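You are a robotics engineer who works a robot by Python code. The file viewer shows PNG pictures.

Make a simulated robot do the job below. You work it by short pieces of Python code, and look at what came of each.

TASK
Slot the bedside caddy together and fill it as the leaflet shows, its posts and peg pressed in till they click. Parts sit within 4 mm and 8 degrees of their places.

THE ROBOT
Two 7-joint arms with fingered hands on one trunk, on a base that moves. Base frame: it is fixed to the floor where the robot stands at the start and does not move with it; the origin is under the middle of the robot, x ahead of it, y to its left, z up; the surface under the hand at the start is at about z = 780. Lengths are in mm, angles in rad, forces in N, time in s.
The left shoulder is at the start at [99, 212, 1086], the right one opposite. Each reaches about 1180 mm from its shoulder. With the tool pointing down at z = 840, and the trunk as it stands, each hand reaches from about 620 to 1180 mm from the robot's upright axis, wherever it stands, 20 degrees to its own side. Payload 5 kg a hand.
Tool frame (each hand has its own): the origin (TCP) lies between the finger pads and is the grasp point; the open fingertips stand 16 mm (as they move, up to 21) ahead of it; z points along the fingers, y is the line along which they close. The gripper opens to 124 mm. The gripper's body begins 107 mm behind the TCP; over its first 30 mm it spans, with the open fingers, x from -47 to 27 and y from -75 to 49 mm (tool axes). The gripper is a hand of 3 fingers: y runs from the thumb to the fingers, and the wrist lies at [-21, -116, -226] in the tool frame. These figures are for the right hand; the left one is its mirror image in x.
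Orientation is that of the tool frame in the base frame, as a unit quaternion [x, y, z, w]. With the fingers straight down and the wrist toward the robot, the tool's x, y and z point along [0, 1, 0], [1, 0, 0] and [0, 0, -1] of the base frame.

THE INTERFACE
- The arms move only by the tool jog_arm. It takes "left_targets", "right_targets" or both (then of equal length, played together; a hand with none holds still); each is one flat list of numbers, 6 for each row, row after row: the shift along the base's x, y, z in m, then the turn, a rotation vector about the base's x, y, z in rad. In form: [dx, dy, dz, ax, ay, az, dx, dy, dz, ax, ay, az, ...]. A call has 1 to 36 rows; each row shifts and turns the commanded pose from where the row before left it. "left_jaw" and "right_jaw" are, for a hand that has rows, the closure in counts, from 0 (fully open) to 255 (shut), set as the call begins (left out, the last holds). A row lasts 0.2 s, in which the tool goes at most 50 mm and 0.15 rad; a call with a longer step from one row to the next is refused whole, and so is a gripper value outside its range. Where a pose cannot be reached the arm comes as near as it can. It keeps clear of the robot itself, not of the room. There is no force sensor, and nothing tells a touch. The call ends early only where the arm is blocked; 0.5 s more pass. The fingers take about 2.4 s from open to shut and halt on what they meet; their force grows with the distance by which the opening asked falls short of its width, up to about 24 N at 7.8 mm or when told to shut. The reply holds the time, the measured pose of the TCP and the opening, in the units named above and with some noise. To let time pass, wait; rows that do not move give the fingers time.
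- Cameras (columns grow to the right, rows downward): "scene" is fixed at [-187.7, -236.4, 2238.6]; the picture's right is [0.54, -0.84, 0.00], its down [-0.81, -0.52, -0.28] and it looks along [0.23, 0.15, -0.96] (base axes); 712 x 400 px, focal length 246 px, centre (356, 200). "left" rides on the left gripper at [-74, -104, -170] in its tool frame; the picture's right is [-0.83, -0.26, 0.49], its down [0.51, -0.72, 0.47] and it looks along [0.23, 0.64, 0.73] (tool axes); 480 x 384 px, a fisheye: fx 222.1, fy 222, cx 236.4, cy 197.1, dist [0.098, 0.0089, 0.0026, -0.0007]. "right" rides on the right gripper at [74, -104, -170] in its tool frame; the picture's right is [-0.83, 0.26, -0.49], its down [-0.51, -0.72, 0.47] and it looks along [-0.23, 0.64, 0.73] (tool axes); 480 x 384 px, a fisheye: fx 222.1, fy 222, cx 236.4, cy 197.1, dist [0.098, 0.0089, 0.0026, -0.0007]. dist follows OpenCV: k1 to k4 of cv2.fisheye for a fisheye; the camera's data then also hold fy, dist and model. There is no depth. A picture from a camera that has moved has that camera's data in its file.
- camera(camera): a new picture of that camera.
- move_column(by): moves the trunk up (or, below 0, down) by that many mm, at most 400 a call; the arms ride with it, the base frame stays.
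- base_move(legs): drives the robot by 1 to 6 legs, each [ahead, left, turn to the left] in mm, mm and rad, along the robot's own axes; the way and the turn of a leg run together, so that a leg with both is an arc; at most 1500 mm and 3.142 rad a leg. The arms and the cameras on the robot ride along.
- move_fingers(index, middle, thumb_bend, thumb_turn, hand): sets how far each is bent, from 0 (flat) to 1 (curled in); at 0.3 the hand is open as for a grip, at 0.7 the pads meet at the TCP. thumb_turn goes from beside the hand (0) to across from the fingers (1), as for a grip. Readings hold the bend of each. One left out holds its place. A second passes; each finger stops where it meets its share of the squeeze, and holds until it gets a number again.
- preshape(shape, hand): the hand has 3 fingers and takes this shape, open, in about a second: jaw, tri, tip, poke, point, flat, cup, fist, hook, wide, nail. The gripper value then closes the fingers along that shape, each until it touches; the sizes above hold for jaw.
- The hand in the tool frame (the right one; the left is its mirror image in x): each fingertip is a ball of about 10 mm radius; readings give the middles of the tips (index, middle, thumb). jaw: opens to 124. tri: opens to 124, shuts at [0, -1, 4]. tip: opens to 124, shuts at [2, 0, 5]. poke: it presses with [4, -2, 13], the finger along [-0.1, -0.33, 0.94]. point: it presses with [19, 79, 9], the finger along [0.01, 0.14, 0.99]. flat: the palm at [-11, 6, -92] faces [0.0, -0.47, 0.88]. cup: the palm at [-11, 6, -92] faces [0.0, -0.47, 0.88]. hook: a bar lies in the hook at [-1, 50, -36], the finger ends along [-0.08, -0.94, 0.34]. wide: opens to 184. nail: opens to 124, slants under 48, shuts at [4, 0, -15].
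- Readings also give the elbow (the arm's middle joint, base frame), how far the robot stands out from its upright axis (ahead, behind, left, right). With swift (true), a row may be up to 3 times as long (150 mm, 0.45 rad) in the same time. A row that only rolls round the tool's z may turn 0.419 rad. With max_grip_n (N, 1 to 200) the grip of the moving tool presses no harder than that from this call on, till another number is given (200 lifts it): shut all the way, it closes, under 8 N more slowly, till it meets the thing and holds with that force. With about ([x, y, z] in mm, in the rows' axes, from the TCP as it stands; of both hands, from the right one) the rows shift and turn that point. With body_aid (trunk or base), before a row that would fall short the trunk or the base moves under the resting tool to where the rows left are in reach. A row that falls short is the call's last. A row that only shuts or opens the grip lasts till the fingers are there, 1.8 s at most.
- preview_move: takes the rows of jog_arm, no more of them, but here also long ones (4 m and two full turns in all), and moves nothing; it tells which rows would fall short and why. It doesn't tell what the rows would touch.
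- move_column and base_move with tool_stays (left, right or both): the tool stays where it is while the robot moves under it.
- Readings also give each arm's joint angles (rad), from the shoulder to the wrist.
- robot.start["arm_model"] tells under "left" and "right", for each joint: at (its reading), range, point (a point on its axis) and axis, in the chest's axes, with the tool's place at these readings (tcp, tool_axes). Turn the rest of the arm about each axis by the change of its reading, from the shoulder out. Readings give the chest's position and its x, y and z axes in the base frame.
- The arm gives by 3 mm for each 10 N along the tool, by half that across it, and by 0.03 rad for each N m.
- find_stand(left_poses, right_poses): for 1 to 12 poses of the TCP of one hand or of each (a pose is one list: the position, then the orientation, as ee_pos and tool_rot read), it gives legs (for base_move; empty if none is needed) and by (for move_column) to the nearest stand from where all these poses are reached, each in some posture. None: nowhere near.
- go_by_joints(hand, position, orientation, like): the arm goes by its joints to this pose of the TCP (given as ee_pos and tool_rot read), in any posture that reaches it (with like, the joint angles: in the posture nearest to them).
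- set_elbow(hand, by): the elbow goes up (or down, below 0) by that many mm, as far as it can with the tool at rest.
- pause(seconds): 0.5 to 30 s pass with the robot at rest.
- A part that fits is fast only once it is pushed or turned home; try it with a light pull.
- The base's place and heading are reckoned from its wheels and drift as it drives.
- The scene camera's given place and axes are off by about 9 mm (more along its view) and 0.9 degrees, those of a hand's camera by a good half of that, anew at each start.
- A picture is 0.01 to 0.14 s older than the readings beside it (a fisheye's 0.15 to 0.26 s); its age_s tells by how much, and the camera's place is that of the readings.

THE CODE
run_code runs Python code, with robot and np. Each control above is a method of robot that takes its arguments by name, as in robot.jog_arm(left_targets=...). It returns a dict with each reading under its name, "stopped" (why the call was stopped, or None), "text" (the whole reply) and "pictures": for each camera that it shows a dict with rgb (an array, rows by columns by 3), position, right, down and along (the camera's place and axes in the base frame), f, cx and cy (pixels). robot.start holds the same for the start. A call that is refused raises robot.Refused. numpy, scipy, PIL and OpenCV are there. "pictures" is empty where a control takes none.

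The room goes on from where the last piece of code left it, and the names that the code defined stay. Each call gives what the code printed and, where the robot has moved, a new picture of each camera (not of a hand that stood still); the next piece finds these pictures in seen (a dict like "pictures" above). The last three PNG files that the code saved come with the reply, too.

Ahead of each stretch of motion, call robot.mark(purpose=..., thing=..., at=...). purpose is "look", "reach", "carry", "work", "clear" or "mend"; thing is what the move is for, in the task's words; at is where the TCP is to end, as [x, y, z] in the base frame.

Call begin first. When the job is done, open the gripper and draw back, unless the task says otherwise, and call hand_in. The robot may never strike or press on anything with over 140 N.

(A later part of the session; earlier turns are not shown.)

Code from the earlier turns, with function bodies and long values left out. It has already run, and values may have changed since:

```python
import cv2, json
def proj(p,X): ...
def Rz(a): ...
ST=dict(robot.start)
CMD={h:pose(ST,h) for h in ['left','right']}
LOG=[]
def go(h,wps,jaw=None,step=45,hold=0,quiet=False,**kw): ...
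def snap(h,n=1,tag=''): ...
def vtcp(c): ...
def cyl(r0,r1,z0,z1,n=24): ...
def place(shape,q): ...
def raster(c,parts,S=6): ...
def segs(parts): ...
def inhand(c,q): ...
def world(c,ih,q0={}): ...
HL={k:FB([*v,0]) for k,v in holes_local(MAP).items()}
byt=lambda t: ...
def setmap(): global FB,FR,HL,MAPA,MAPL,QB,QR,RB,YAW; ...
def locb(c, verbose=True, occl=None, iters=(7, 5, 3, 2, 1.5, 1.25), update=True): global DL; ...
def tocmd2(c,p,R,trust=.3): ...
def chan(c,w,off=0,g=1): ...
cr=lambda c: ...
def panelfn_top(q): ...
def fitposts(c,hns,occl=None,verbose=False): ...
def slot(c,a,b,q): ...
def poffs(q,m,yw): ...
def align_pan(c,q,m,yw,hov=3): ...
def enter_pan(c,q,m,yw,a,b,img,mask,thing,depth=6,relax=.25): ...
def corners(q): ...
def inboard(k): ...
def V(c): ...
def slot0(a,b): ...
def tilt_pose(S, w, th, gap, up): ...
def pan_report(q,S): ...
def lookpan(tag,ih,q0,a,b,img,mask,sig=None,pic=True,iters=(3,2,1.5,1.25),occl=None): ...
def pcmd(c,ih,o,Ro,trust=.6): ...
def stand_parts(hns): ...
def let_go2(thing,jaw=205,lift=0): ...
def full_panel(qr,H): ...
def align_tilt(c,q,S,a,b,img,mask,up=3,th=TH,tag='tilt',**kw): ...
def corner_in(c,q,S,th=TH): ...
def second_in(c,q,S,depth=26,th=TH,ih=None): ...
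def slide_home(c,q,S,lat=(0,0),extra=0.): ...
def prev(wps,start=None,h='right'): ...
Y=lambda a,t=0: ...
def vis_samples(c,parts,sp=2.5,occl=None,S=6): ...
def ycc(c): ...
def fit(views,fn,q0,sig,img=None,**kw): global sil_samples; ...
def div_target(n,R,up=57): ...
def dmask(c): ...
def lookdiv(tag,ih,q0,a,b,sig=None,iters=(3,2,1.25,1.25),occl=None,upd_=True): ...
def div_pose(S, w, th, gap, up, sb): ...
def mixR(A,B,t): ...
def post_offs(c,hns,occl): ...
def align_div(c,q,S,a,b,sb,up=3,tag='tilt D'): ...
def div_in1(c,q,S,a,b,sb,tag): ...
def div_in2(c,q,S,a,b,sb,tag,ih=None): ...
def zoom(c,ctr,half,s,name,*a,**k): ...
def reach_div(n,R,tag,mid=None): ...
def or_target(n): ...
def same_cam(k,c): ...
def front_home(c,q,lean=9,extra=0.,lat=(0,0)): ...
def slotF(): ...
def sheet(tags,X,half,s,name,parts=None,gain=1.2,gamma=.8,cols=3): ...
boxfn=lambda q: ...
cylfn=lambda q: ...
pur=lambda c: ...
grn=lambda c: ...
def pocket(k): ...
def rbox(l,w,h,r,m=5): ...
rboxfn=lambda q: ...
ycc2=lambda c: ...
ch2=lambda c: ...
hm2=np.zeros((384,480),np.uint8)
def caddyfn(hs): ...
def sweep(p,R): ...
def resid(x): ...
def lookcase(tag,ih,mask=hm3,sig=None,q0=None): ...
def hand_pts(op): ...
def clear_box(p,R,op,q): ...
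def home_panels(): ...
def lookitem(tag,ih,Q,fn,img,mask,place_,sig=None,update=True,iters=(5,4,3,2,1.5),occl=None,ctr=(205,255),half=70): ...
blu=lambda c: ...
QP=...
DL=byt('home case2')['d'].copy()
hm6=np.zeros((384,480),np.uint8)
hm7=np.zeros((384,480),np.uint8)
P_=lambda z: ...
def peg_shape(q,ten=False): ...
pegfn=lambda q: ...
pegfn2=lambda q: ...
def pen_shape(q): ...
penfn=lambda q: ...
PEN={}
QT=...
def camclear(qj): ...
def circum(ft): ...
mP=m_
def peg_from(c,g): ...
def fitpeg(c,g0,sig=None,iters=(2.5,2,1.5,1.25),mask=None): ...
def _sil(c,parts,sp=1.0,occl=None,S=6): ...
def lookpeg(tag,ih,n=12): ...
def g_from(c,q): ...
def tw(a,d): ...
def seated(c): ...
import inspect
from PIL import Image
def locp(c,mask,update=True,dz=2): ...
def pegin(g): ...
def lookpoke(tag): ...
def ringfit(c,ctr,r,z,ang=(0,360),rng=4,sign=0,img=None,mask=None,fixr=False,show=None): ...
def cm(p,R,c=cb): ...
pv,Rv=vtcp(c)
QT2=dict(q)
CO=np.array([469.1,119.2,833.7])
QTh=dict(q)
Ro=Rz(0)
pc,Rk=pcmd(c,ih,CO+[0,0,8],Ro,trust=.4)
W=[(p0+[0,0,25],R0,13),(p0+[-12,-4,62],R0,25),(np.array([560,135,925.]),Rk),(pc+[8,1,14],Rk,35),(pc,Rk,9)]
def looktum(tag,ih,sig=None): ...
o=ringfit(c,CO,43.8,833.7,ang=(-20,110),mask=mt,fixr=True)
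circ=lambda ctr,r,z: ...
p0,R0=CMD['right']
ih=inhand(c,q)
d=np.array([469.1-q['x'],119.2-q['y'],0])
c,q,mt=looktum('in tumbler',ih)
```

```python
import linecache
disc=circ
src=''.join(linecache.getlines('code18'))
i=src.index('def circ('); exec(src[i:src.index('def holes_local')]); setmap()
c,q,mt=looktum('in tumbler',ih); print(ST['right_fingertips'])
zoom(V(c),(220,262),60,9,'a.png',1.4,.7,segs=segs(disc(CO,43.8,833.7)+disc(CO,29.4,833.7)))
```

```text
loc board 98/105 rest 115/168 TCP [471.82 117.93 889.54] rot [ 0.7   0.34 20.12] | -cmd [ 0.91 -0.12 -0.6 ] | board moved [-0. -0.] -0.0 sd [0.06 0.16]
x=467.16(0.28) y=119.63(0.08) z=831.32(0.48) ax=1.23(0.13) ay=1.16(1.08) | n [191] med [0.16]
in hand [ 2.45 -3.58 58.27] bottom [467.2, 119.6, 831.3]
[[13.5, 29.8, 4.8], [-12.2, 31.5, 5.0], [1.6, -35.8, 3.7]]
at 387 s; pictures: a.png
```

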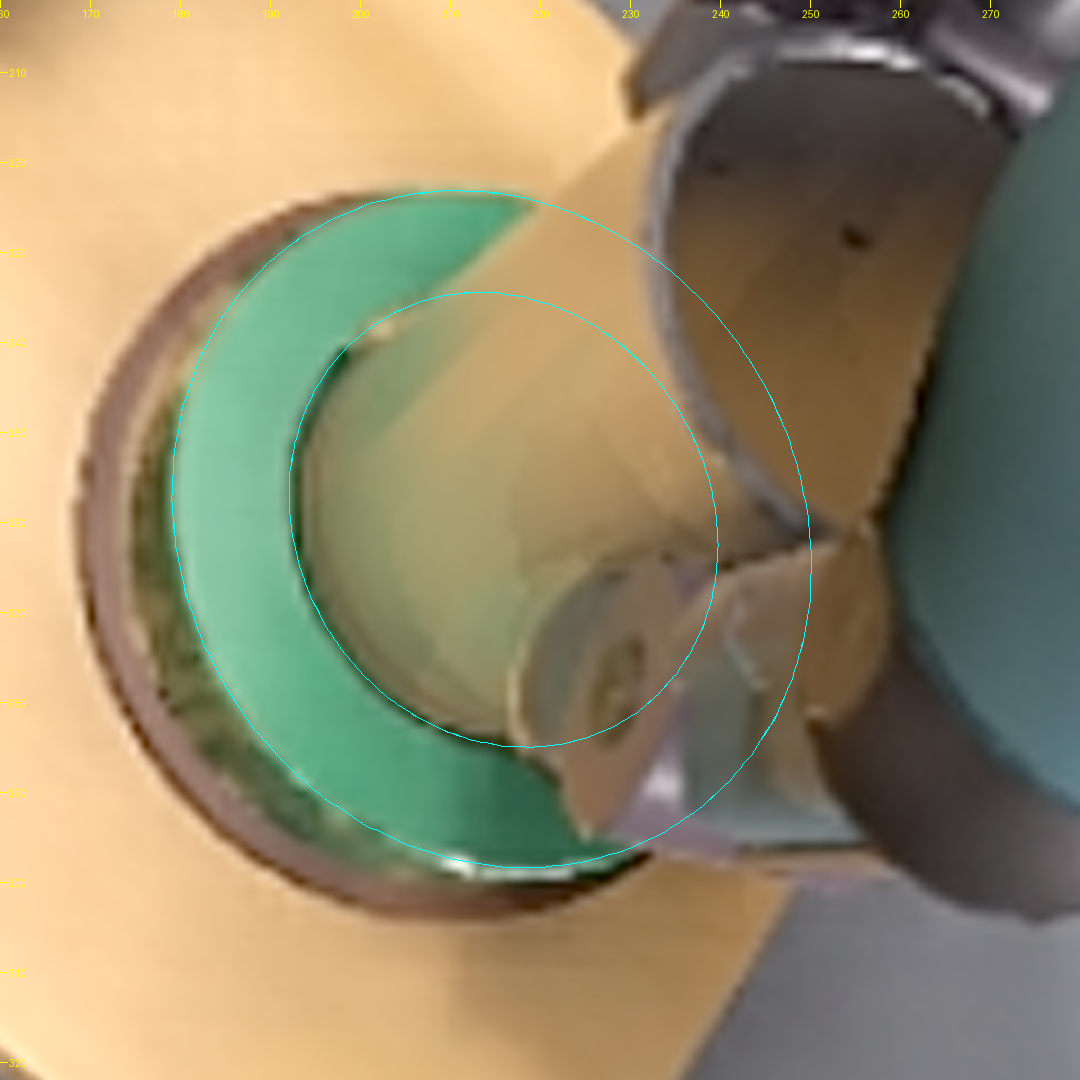

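```python
p0,R0=CMD['right']
go('right',[(p0+[0,0,-14],R0,4)],hold=1,quiet=True)
c,q,mt=looktum('home tumbler',ih); print(ST['right_fingertips'])
zoom(V(c),(220,258),60,9,'a.png',1.4,.7,segs=segs(disc(CO,43.8,833.7)+disc(CO,29.4,833.7)))
```

```text
loc board 99/105 rest 105/152 TCP [471.15 117.88 880.85] rot [ 0.68  0.22 20.13] | -cmd [ 0.24 -0.17  4.71] | board moved [ 0.06 -0.06] 0.02 sd [0.06 0.16]
x=472.82(0.33) y=120.95(0.07) z=822.66(0.49) ax=3.20(0.17) ay=-0.74(1.07) | n [188] med [0.43]
in hand [ 1.6   2.73 58.21] bottom [472.8, 121.0, 822.7]
[[13.5, 29.8, 4.8], [-12.4, 31.4, 4.4], [2.4, -35.5, 4.4]]
at 388 s; pictures: scene, right, a.png
```

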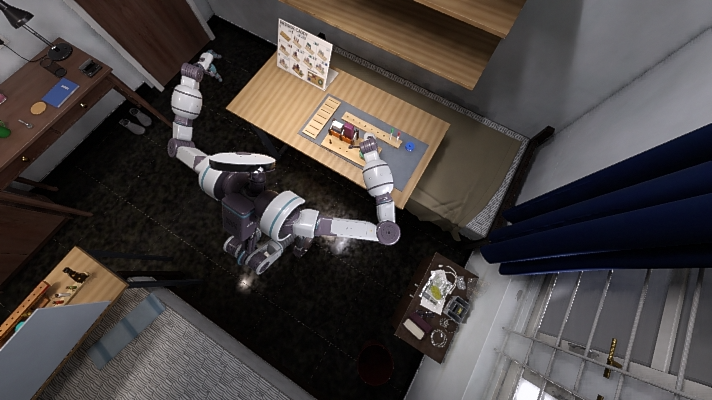

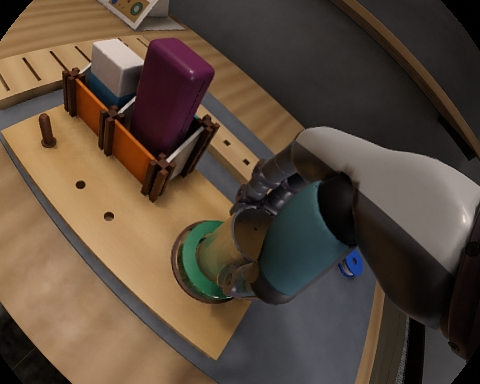

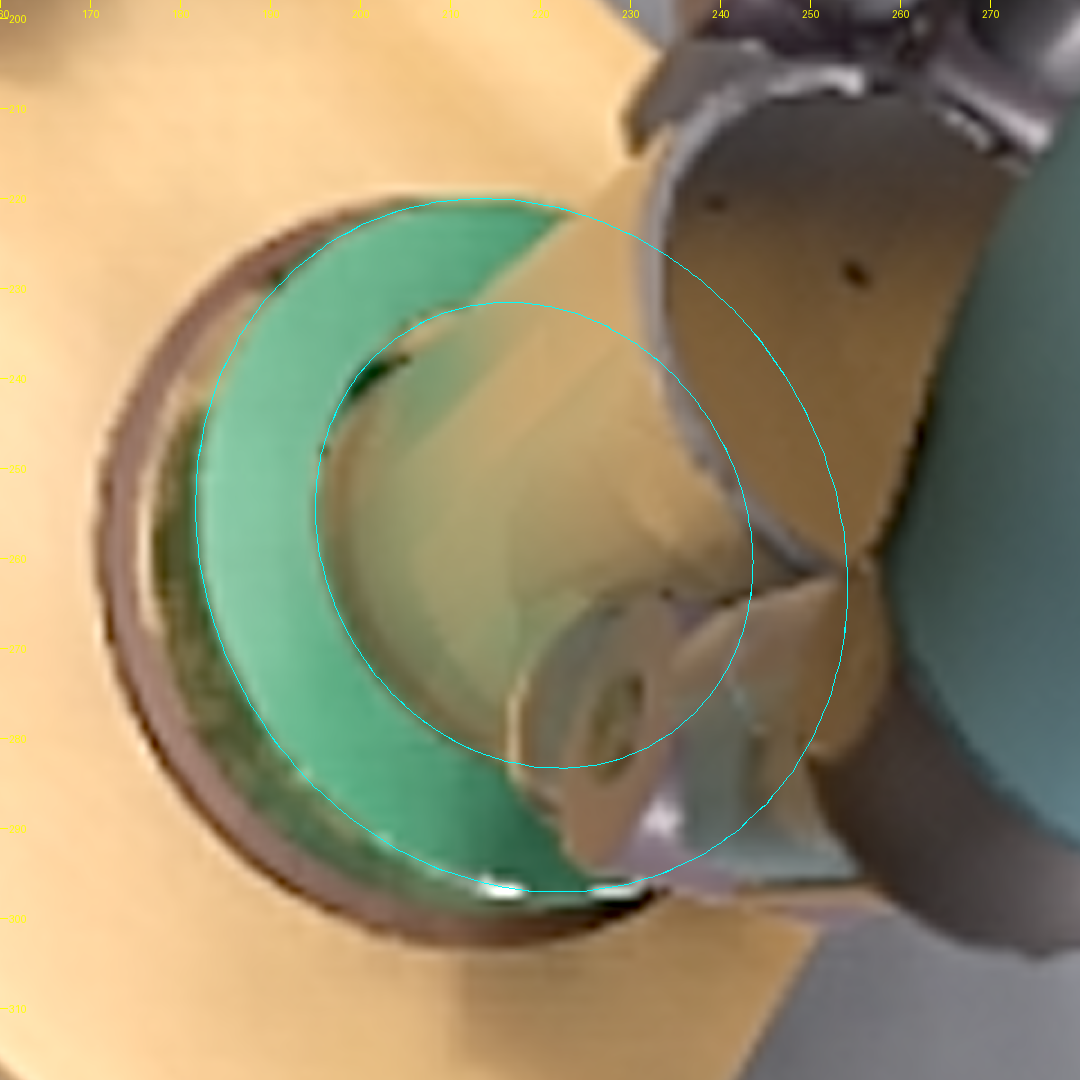

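```python
X=np.array([QP['x'],QP['y'],802]); L=[]
for x in LOG:
    if x['h']!='right' or 'd' not in x: continue
    v=V(x); u=proj(v,X[None])[0]; dd=X-v['position']
    if dd@v['along']>0 and 10<u[0]<470 and 10<u[1]<374 and not hm6[int(u[1]),int(u[0])] and not mP[int(u[1]),int(u[0])]: L.append((round(np.linalg.norm(dd)),x['tag'],u.round()))
L.sort(key=lambda a:a[0]); print(L[:14])
sheet([l[1] for l in L[:6]],X,28,9.5,'a.png',gain=1.4,gamma=.7)
```

```text
[(203, 'at case', array([ 50., 213.])), (203, 'grip case', array([ 50., 213.])), (243, 'over case', array([ 52., 246.])), (300, 'at box', array([243., 350.])), (335, 'over box', array([228., 348.])), (402, 'at s3', array([348., 303.])), (475, 'at s2', array([376., 319.])), (491, 'start', array([189., 278.])), (496, 'grip case2', array([329., 328.])), (513, 'at s1', array([389., 324.])), (515, 'grip s1', array([389., 323.])), (522, 'over case2', array([313., 330.])), (530, 'hover s1', array([377., 325.])), (537, 'hover h13', array([354., 280.]))]
at 388 s; pictures: a.png
```

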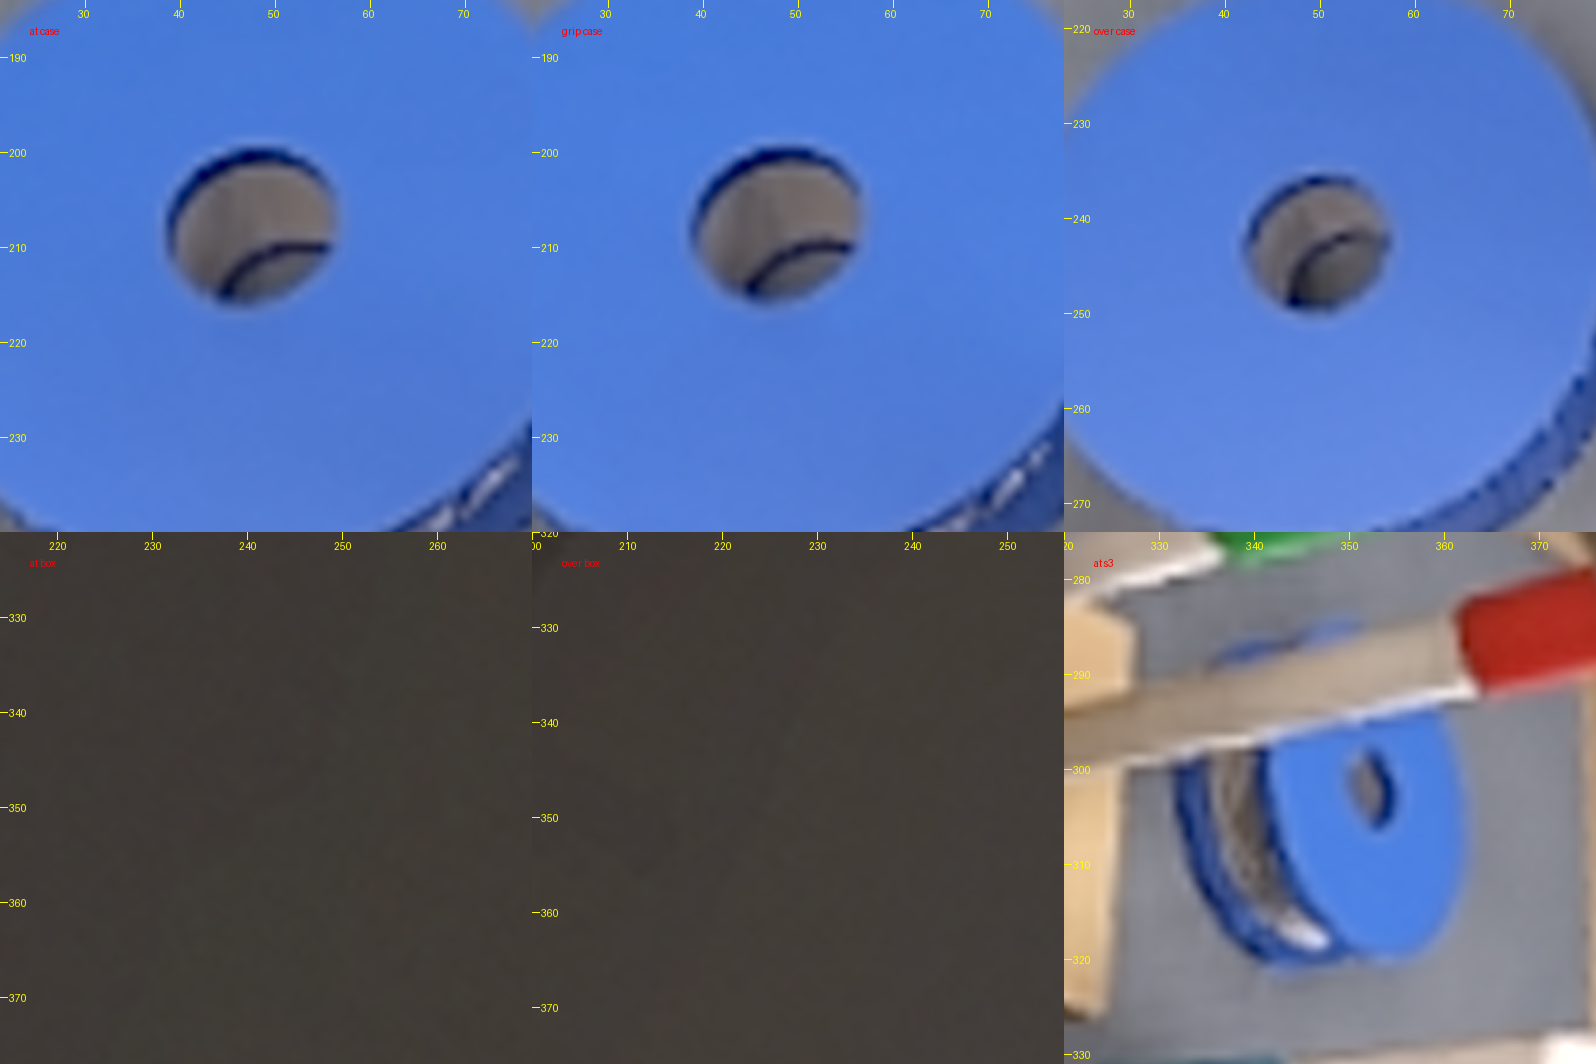

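```python
p0,R0=CMD['right']; cb=c
robot.mark(purpose='clear',thing='tumbler',at=[471.,118.,940.])
go('right',[(p0+[0,0,4.5],R0)],quiet=True)
p0,R0=CMD['right']
RS=Y(22,0); PS=np.array([QP['x']-2.5,QP['y'],835.])
W=[(p0,R0),(p0,R0),(p0,R0),(p0+[0,0,20],R0,10),(p0+[0,0,58],R0,20),cm([545,-10,945],RS,cb),cm([640,-85,890],RS,cb),cm(PS,RS,cb)+(22,)]
print(prev([(w[0],w[1]) for w in W]))
go('right',W[:5],jaw=90,quiet=True)
robot.mark(purpose='reach',thing='spool',at=[float(x) for x in PS])
go('right',W[5:],hold=1,quiet=True); print(ST['right_fingertips'],ST['right_opening'],ST['right_joint angles'])
c=snap('right',10,'over spool'); c['cmd']=CMD['right']; c['d']=DL.copy()
c['mask']=np.maximum(hm7,cv2.dilate(raster(V(c),cylfn(QP),1),np.ones((11,11),np.uint8))); locb(c,update=False); c['mask']=hm7
zoom(V(c),(225,250),45,12,'a.png',1.4,.7,segs=segs(disc([QP['x'],QP['y']],28,792.5)+disc([QP['x'],QP['y']],28,811)+disc([QP['x'],QP['y']],7.5,811)))
```

```text
['every row is in reach']
[[11.5, 48.5, 5.2], [-12.7, 49.1, 5.3], [-0.3, -51.1, 4.0]] 81.3 [1.909, 0.983, -1.121, 1.215, 1.482, -1.077, -0.229]
loc board 13/13 rest 183/201 TCP [673.99 -90.2  833.67] rot [ 0.1   1.21 22.29] | -cmd [ 3.6  -0.49 -1.63] | board moved [1.66 0.62] 0.09 sd [0.42 0.3 ]
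at 395 s; pictures: scene, right, a.png
```

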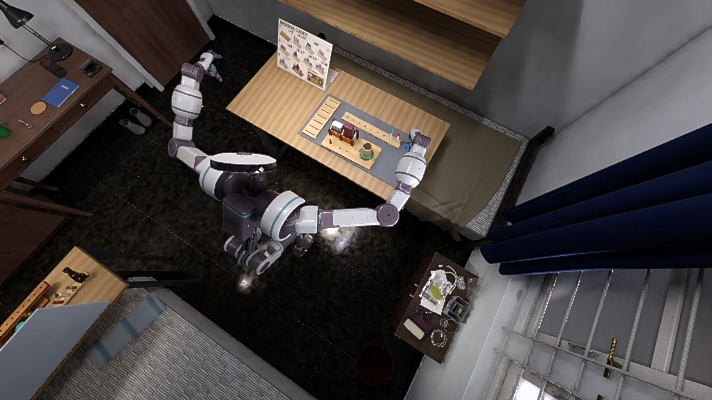

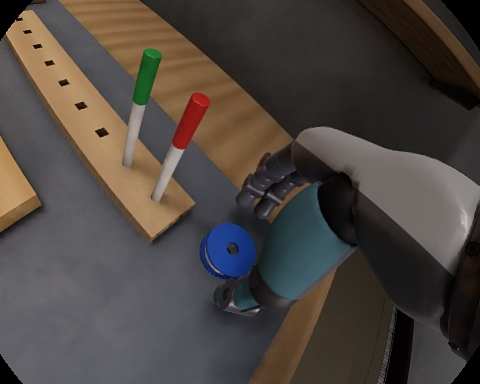

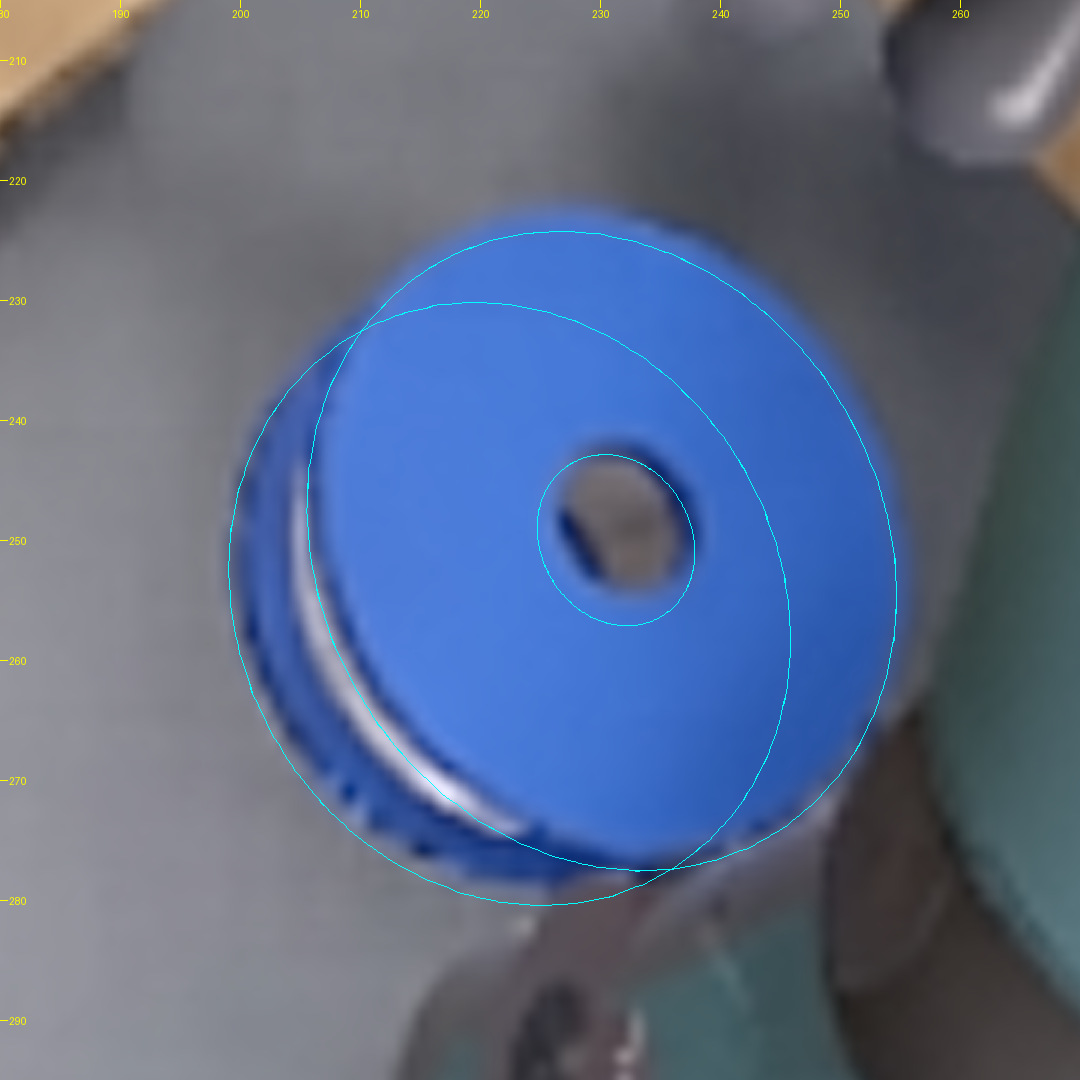

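```python
spoolfn=lambda q:place([cyl(q['r'],q['r'],0,q['tf'],40),cyl(q['r'],q['r'],q['h']-q['tf'],q['h'],40),cyl(22,22,0,q['h'],24)],q)
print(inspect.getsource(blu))
QP2=fit([c],spoolfn,dict(QP,tf=2,ax=0,ay=0),dict(x=3,y=3,r=2,h=3),img=blu,thr=3,iters=(4,3,2,1.5,1.25),mask=hm7)
zt=QP2['z']+QP2['h']; B=lambda f:f[...,2]-f[...,0]
o=ringfit(c,[QP2['x'],QP2['y']],QP2['r'],zt,sign=-1,img=B,mask=hm7,ang=(-100,110),rng=2)
i=ringfit(c,[QP2['x'],QP2['y']],6.6,zt,sign=1,img=lambda f:f[...,2],rng=2)
for t in ('at case','over case'):
    cc=byt(t); i2=ringfit(cc,[QP2['x'],QP2['y']],6.6,zt,sign=1,img=lambda f:f[...,2],rng=3); o2=ringfit(cc,i2[:2],28,zt,sign=-1,img=B,rng=3)
for k in PEN:
    print(k,end=' '); PEN[k+'2']=fit([c],penfn,dict(PEN[k]),dict(x=2,y=2,r=.5,rc=.5,h=4,ax=.02,ay=.02),img=ycc2,thr=3,iters=(3,2,1.5,1.25),mask=hm7) if k in('red','green') else None
    if k=='red': break
zoom(V(c),(225,250),35,15,'a.png',1.4,.7,segs=segs(spoolfn(QP2)[:2]+disc(i,i[2],zt)))
zoom(V(c),(165,128),85,6,'b.png',1.4,.7,segs=segs(penfn(PEN['red'])+penfn(PEN['green'])))
```

```text
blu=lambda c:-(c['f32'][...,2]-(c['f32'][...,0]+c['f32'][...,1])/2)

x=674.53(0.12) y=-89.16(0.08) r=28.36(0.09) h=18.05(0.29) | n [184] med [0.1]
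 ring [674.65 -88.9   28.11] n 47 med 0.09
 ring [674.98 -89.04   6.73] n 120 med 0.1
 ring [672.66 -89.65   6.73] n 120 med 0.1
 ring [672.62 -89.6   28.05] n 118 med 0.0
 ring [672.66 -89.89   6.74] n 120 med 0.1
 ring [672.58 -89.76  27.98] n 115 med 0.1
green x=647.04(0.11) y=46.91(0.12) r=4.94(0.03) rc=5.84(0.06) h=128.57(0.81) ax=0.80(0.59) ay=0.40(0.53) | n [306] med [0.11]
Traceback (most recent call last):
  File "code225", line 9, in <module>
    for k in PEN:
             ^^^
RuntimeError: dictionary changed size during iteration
at 395 s; pictures: none, as the robot has not moved
```

```python
PEN2={k:fit([c],penfn,dict(PEN[k]),dict(x=2,y=2,r=.5,rc=.5,h=4,ax=.02,ay=.02),img=ycc2,thr=3,iters=(3,2,1.5,1.25),mask=hm7) for k in('red','green')}; PEN.pop('green2',None)
pv,Rv=vtcp(c); Rg=Y(22.3,0)
pT=np.array([674.3,-89.1,803.6])-Rg@np.array([0,-1.,5]); pc,Rk=tocmd2(c,pT,Rg,trust=.9)
robot.mark(purpose='reach',thing='spool',at=[float(x) for x in pT])
go('right',[(pc,Rk,7)],jaw=112,hold=2,quiet=True); print(ST['right_fingertips'],ST['right_opening'])
def lookspool(tag,q0,mask,sig,update=False):
    c=snap('right',10,tag); c['cmd']=CMD['right']; c['d']=DL.copy(); qq=q0 if isinstance(q0,dict) else world(c,q0,QP2)
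    c['mask']=np.maximum(mask,cv2.dilate(raster(V(c),spoolfn(qq),1),np.ones((9,9),np.uint8))); locb(c,update=update); c['mask']=mask
    qq=q0 if isinstance(q0,dict) else world(c,q0,QP2)
    q=fit([c],spoolfn,qq,sig,img=blu,thr=3,iters=(4,3,2,1.5,1.25),mask=mask); ih=inhand(c,q); print(' in hand',ih[0],'up in tool',ih[1][:,2])
    zoom(V(c),(232,243),42,13,'a.png',1.4,.7,segs=segs(spoolfn(q)[:2])); return c,q
c,q=lookspool('at spool',QP2,hm2,dict(x=3,y=3,z=.5))
```

```text
x=648.36(0.12) y=-0.30(0.08) r=5.05(0.03) rc=5.70(0.07) h=125.66(1.09) ax=0.81(0.34) ay=-0.13(0.57) | n [316] med [0.11]
x=647.04(0.11) y=46.91(0.12) r=4.94(0.03) rc=5.84(0.06) h=128.57(0.81) ax=0.80(0.59) ay=0.40(0.53) | n [306] med [0.11]
[[12.5, 44.9, 4.6], [-11.6, 44.0, 4.9], [0.4, -46.8, 2.9]] 70.4
loc board 8/8 rest 153/178 TCP [674.83 -90.25 809.26] rot [-0.15 -0.08 22.22] | -cmd [ 2.8  -1.96 -0.84] | board moved [1.65 0.86] 0.09 sd [0.91 0.54]
x=674.53(0.28) y=-88.99(0.04) z=792.65(0.46) | n [110] med [0.1]
 in hand [ 1.33  0.19 16.6 ] up in tool [-0.  0. -1.]
at 396 s; pictures: scene, right, a.png
```

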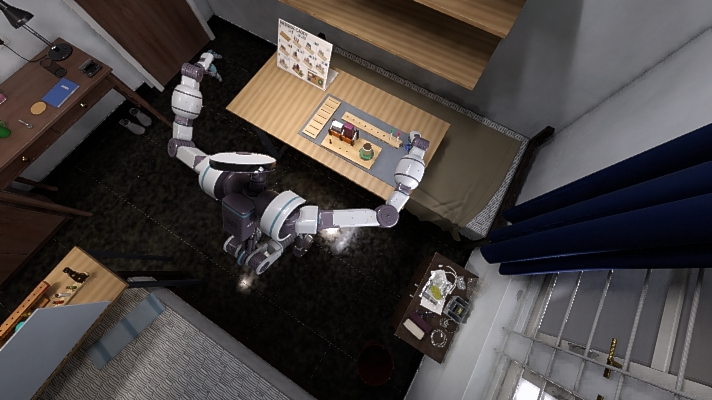

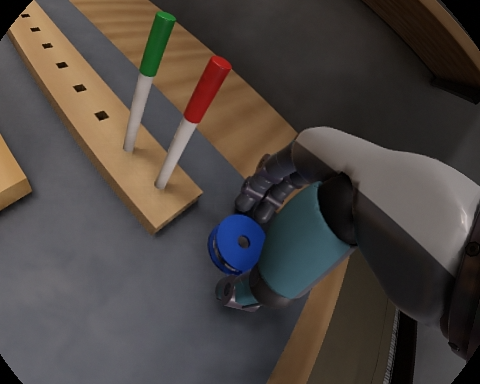

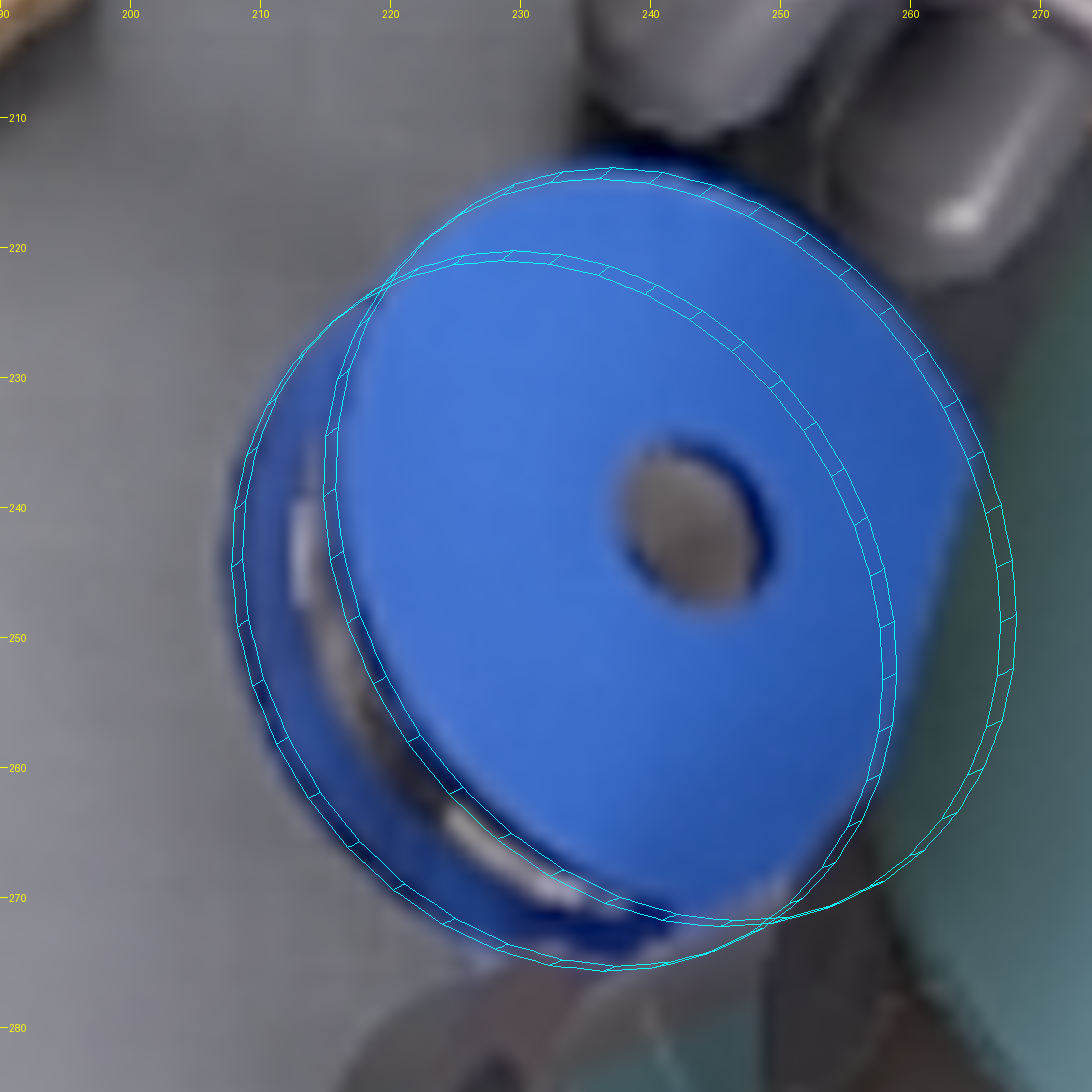

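```python
pv,Rv=vtcp(c); p0,R0=CMD['right']; d=Rv@np.array([1.,1.5,1.2])
go('right',[(p0+d,R0)],jaw=255,hold=4,quiet=True,max_grip_n=15); print(ST['right_fingertips'],ST['right_opening'])
c,q=lookspool('grip spool',dict(q),hm2,dict(x=3,y=3,z=1,ax=.04,ay=.04))
```

```text
[[12.2, 29.6, 4.6], [-11.5, 31.4, 5.6], [0.7, -35.8, 2.6]] 45.3
loc board 7/7 rest 154/177 TCP [676.14 -88.79 807.93] rot [-0.13 -0.07 22.21] | -cmd [ 3.1  -1.99 -0.96] | board moved [1.82 0.94] -0.01 sd [0.93 0.57]
x=673.56(0.62) y=-89.65(0.06) z=792.75(0.81) ax=-0.32(0.28) ay=1.52(1.19) | n [101] med [0.08]
 in hand [ 0.22 -2.72 15.18] up in tool [-0.01  0.03 -1.  ]
at 398 s; pictures: scene, right, a.png
```

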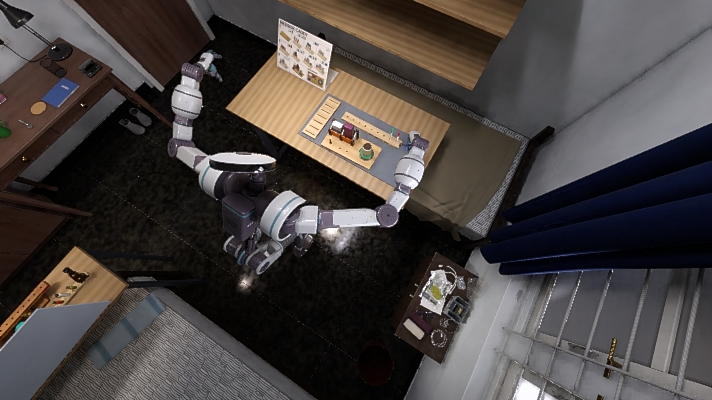

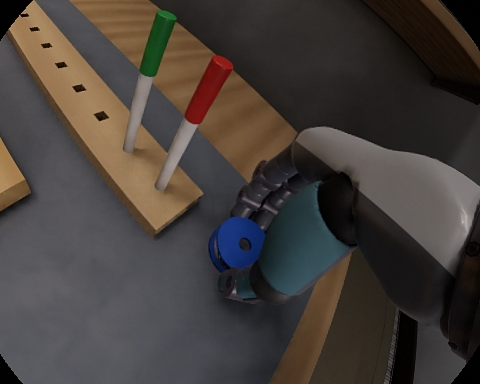

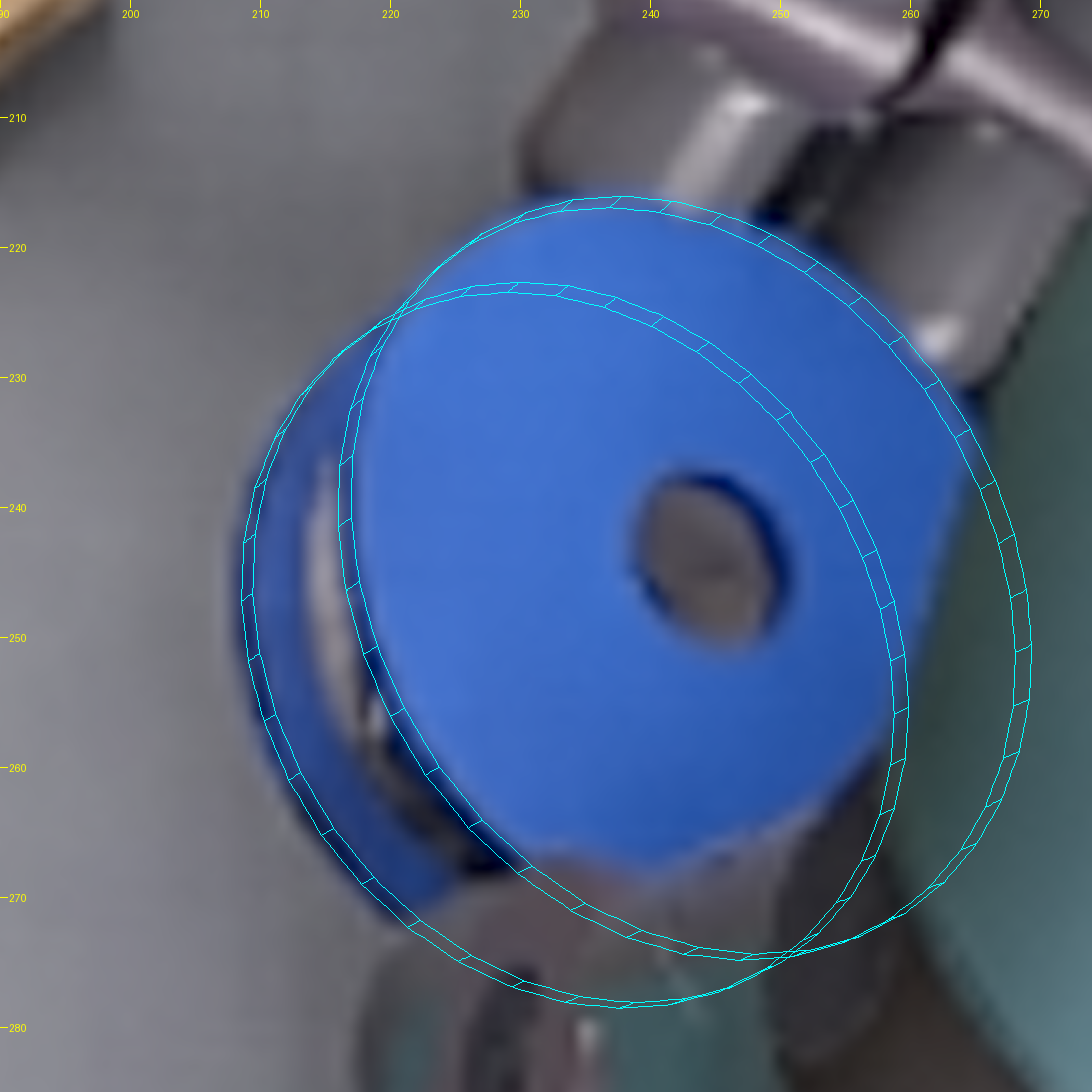

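```python
ih=inhand(c,dict(q,ax=0,ay=0)); p0,R0=CMD['right']; cb=c
RP=Y(76,0); PA=HL['hp']+[.3,.4,0]
pT=PA+[0,0,43.5+9]-RP@ih[0]; pc,Rk=tocmd2(byt('tri1 hp'),pT,RP,trust=.8)
W=[(p0+[0,0,20],R0,10),(p0+[-15,-3,65],R0,30),cm([560,-45,945],Y(30),cb),cm([460,105,972],Y(48),cb),(np.array([398,250,955.]),Rk@Rz(np.radians(10))),(pc+[-3,-12,28],Rk,35),(pc,Rk,12)]
print(prev([(w[0],w[1]) for w in W]),pT,pc)
robot.mark(purpose='carry',thing='spool',at=[float(pT[0]),float(pT[1]),831.])
go('right',W,hold=2,quiet=True); print(ST['right_fingertips'],ST['right_opening'],ST['right_joint angles'])
c,q=lookspool('hover spool',ih,hm2,dict(x=2,y=2,z=1,ax=.03,ay=.03),update=True); print('bottom-peg',np.array([q['x'],q['y'],q['z']])-HL['hp'])
zoom(V(c),(225,250),45,12,'b.png',1.5,.7,segs=segs(pegfn(pegin(dict(dx=0,dy=0,up=0,ax=0,ay=0)))))
```

```text
['every row is in reach'] [410.51 360.18 881.17] [408.5  359.51 881.5 ]
[[11.9, 26.4, 4.1], [-12.4, 28.8, 3.9], [-0.1, -32.2, 3.4]] 42.3 [1.927, 0.792, -1.178, 1.997, 1.595, -1.189, -0.175]
loc board 43/45 rest 78/86 TCP [411.91 362.38 880.28] rot [ 0.95  0.6  76.01] | -cmd [ 3.41  2.87 -1.22] | board moved [0.6  0.64] 0.07 sd [0.13 0.27]
x=413.80(0.38) y=363.65(0.51) z=867.04(0.89) ax=2.19(0.89) ay=1.46(0.75) | n [99] med [0.13]
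 in hand [-1.77  1.66 13.22] up in tool [-0.02 -0.03 -1.  ]
bottom-peg [ 4.01  5.88 53.55]
at 403 s; pictures: scene, right, a.png, b.png
```

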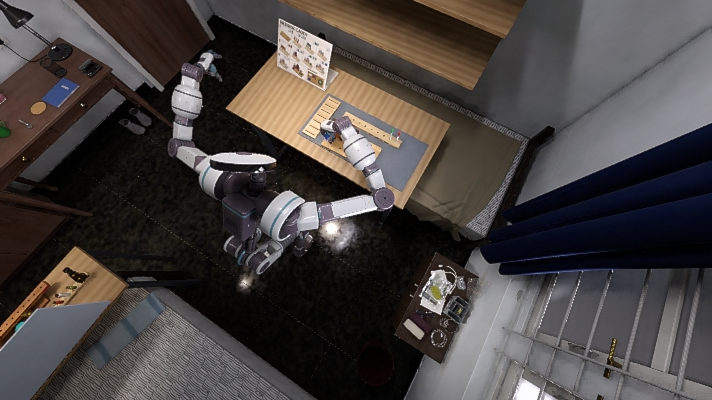

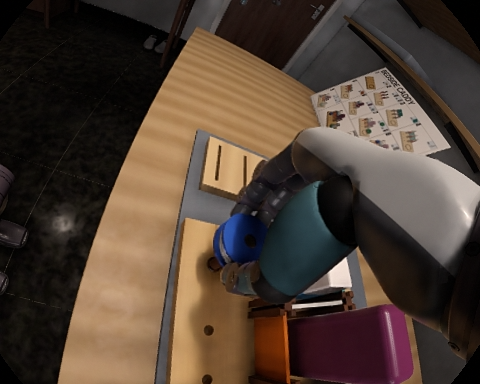

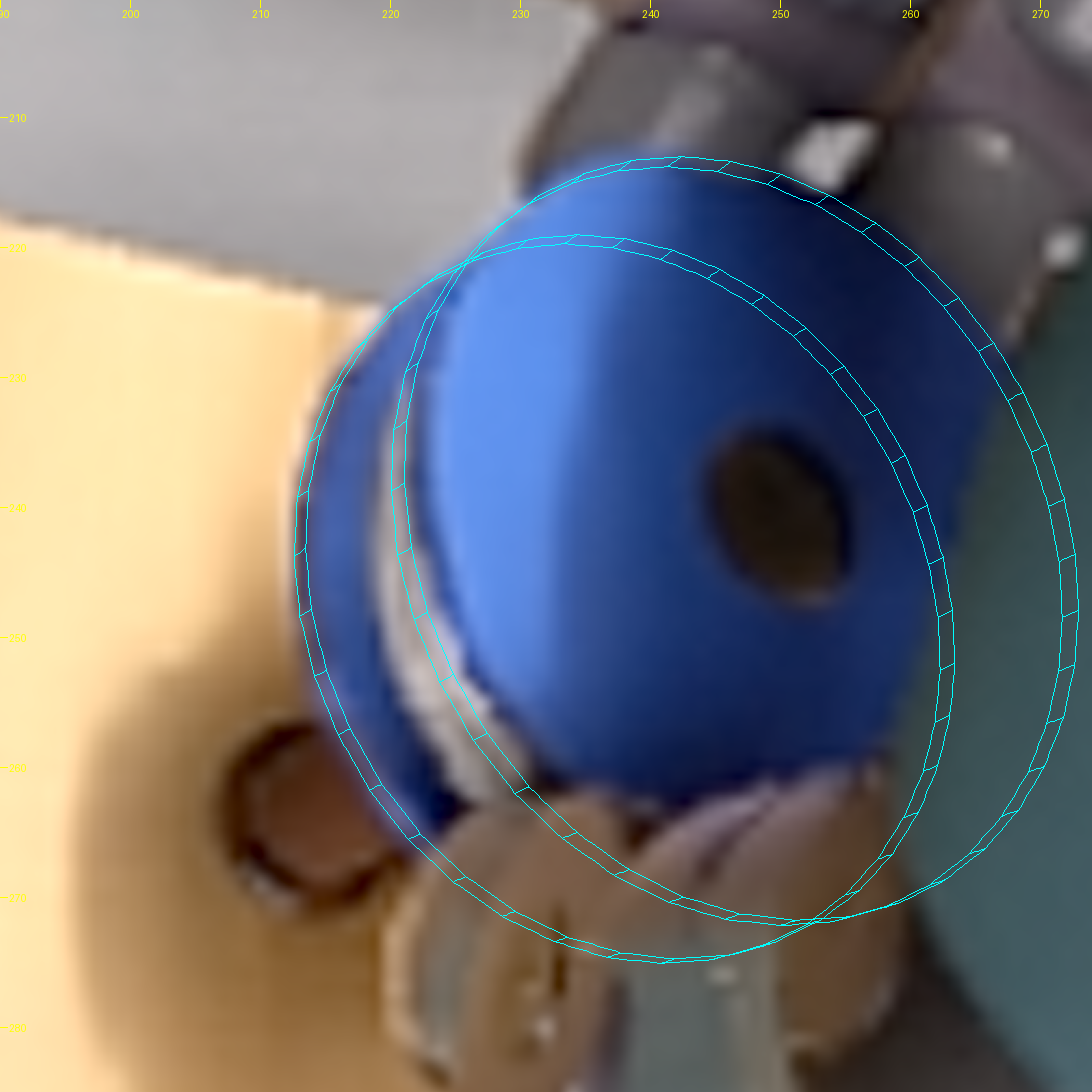

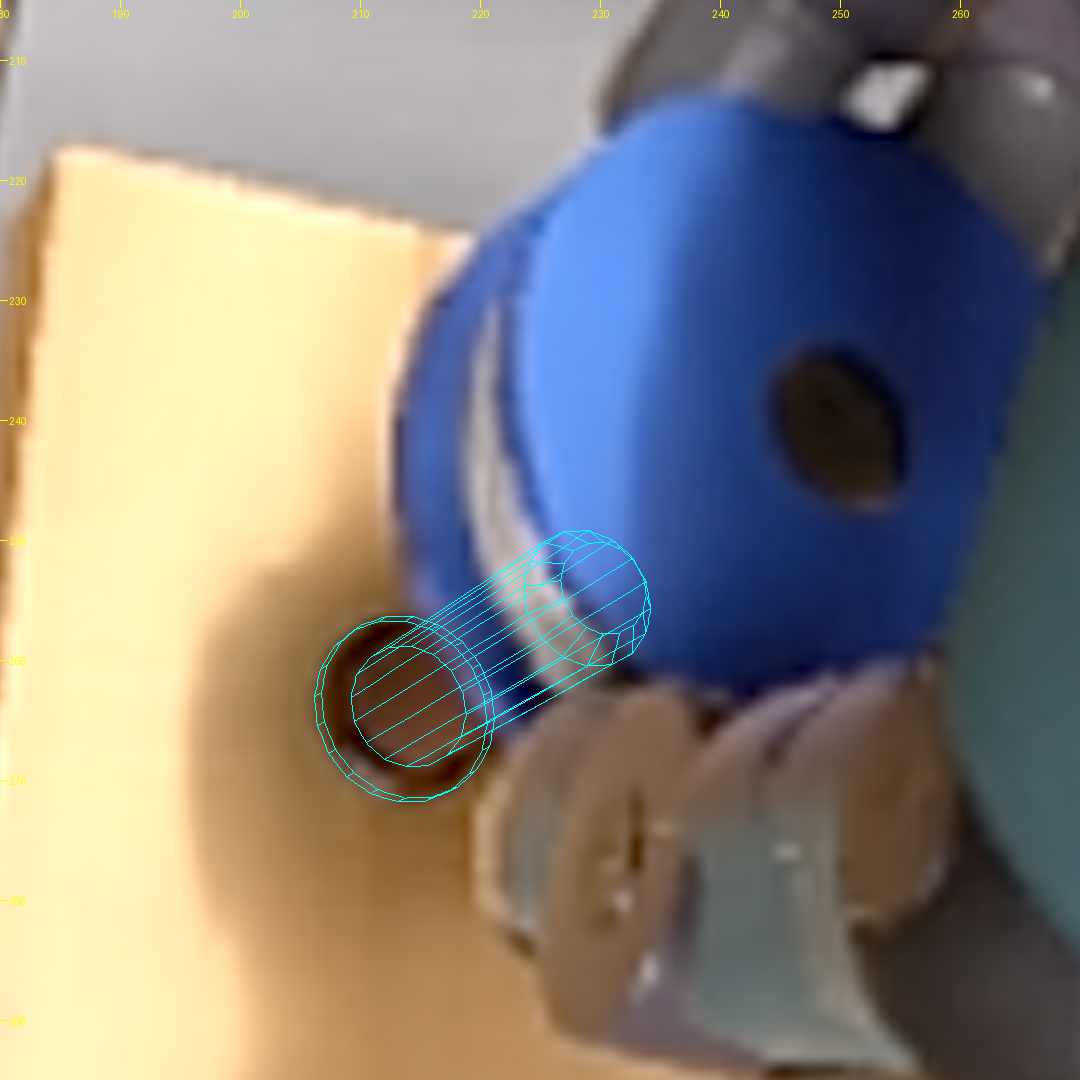

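```python
ims=[]
for t in ('at spool','grip spool','hover spool'):
    x=byt(t); L_=x['f32']@np.array([.299,.587,.114]); a=L_[203:283,200:275]; a=np.clip(a/np.percentile(a,97),0,1)**.6*255
    ims.append(np.array(Image.fromarray(a.astype(np.uint8)).resize((600,640),Image.BICUBIC)))
Image.fromarray(np.hstack(ims)).save('a.png')
```

```text
at 403 s; pictures: a.png
```

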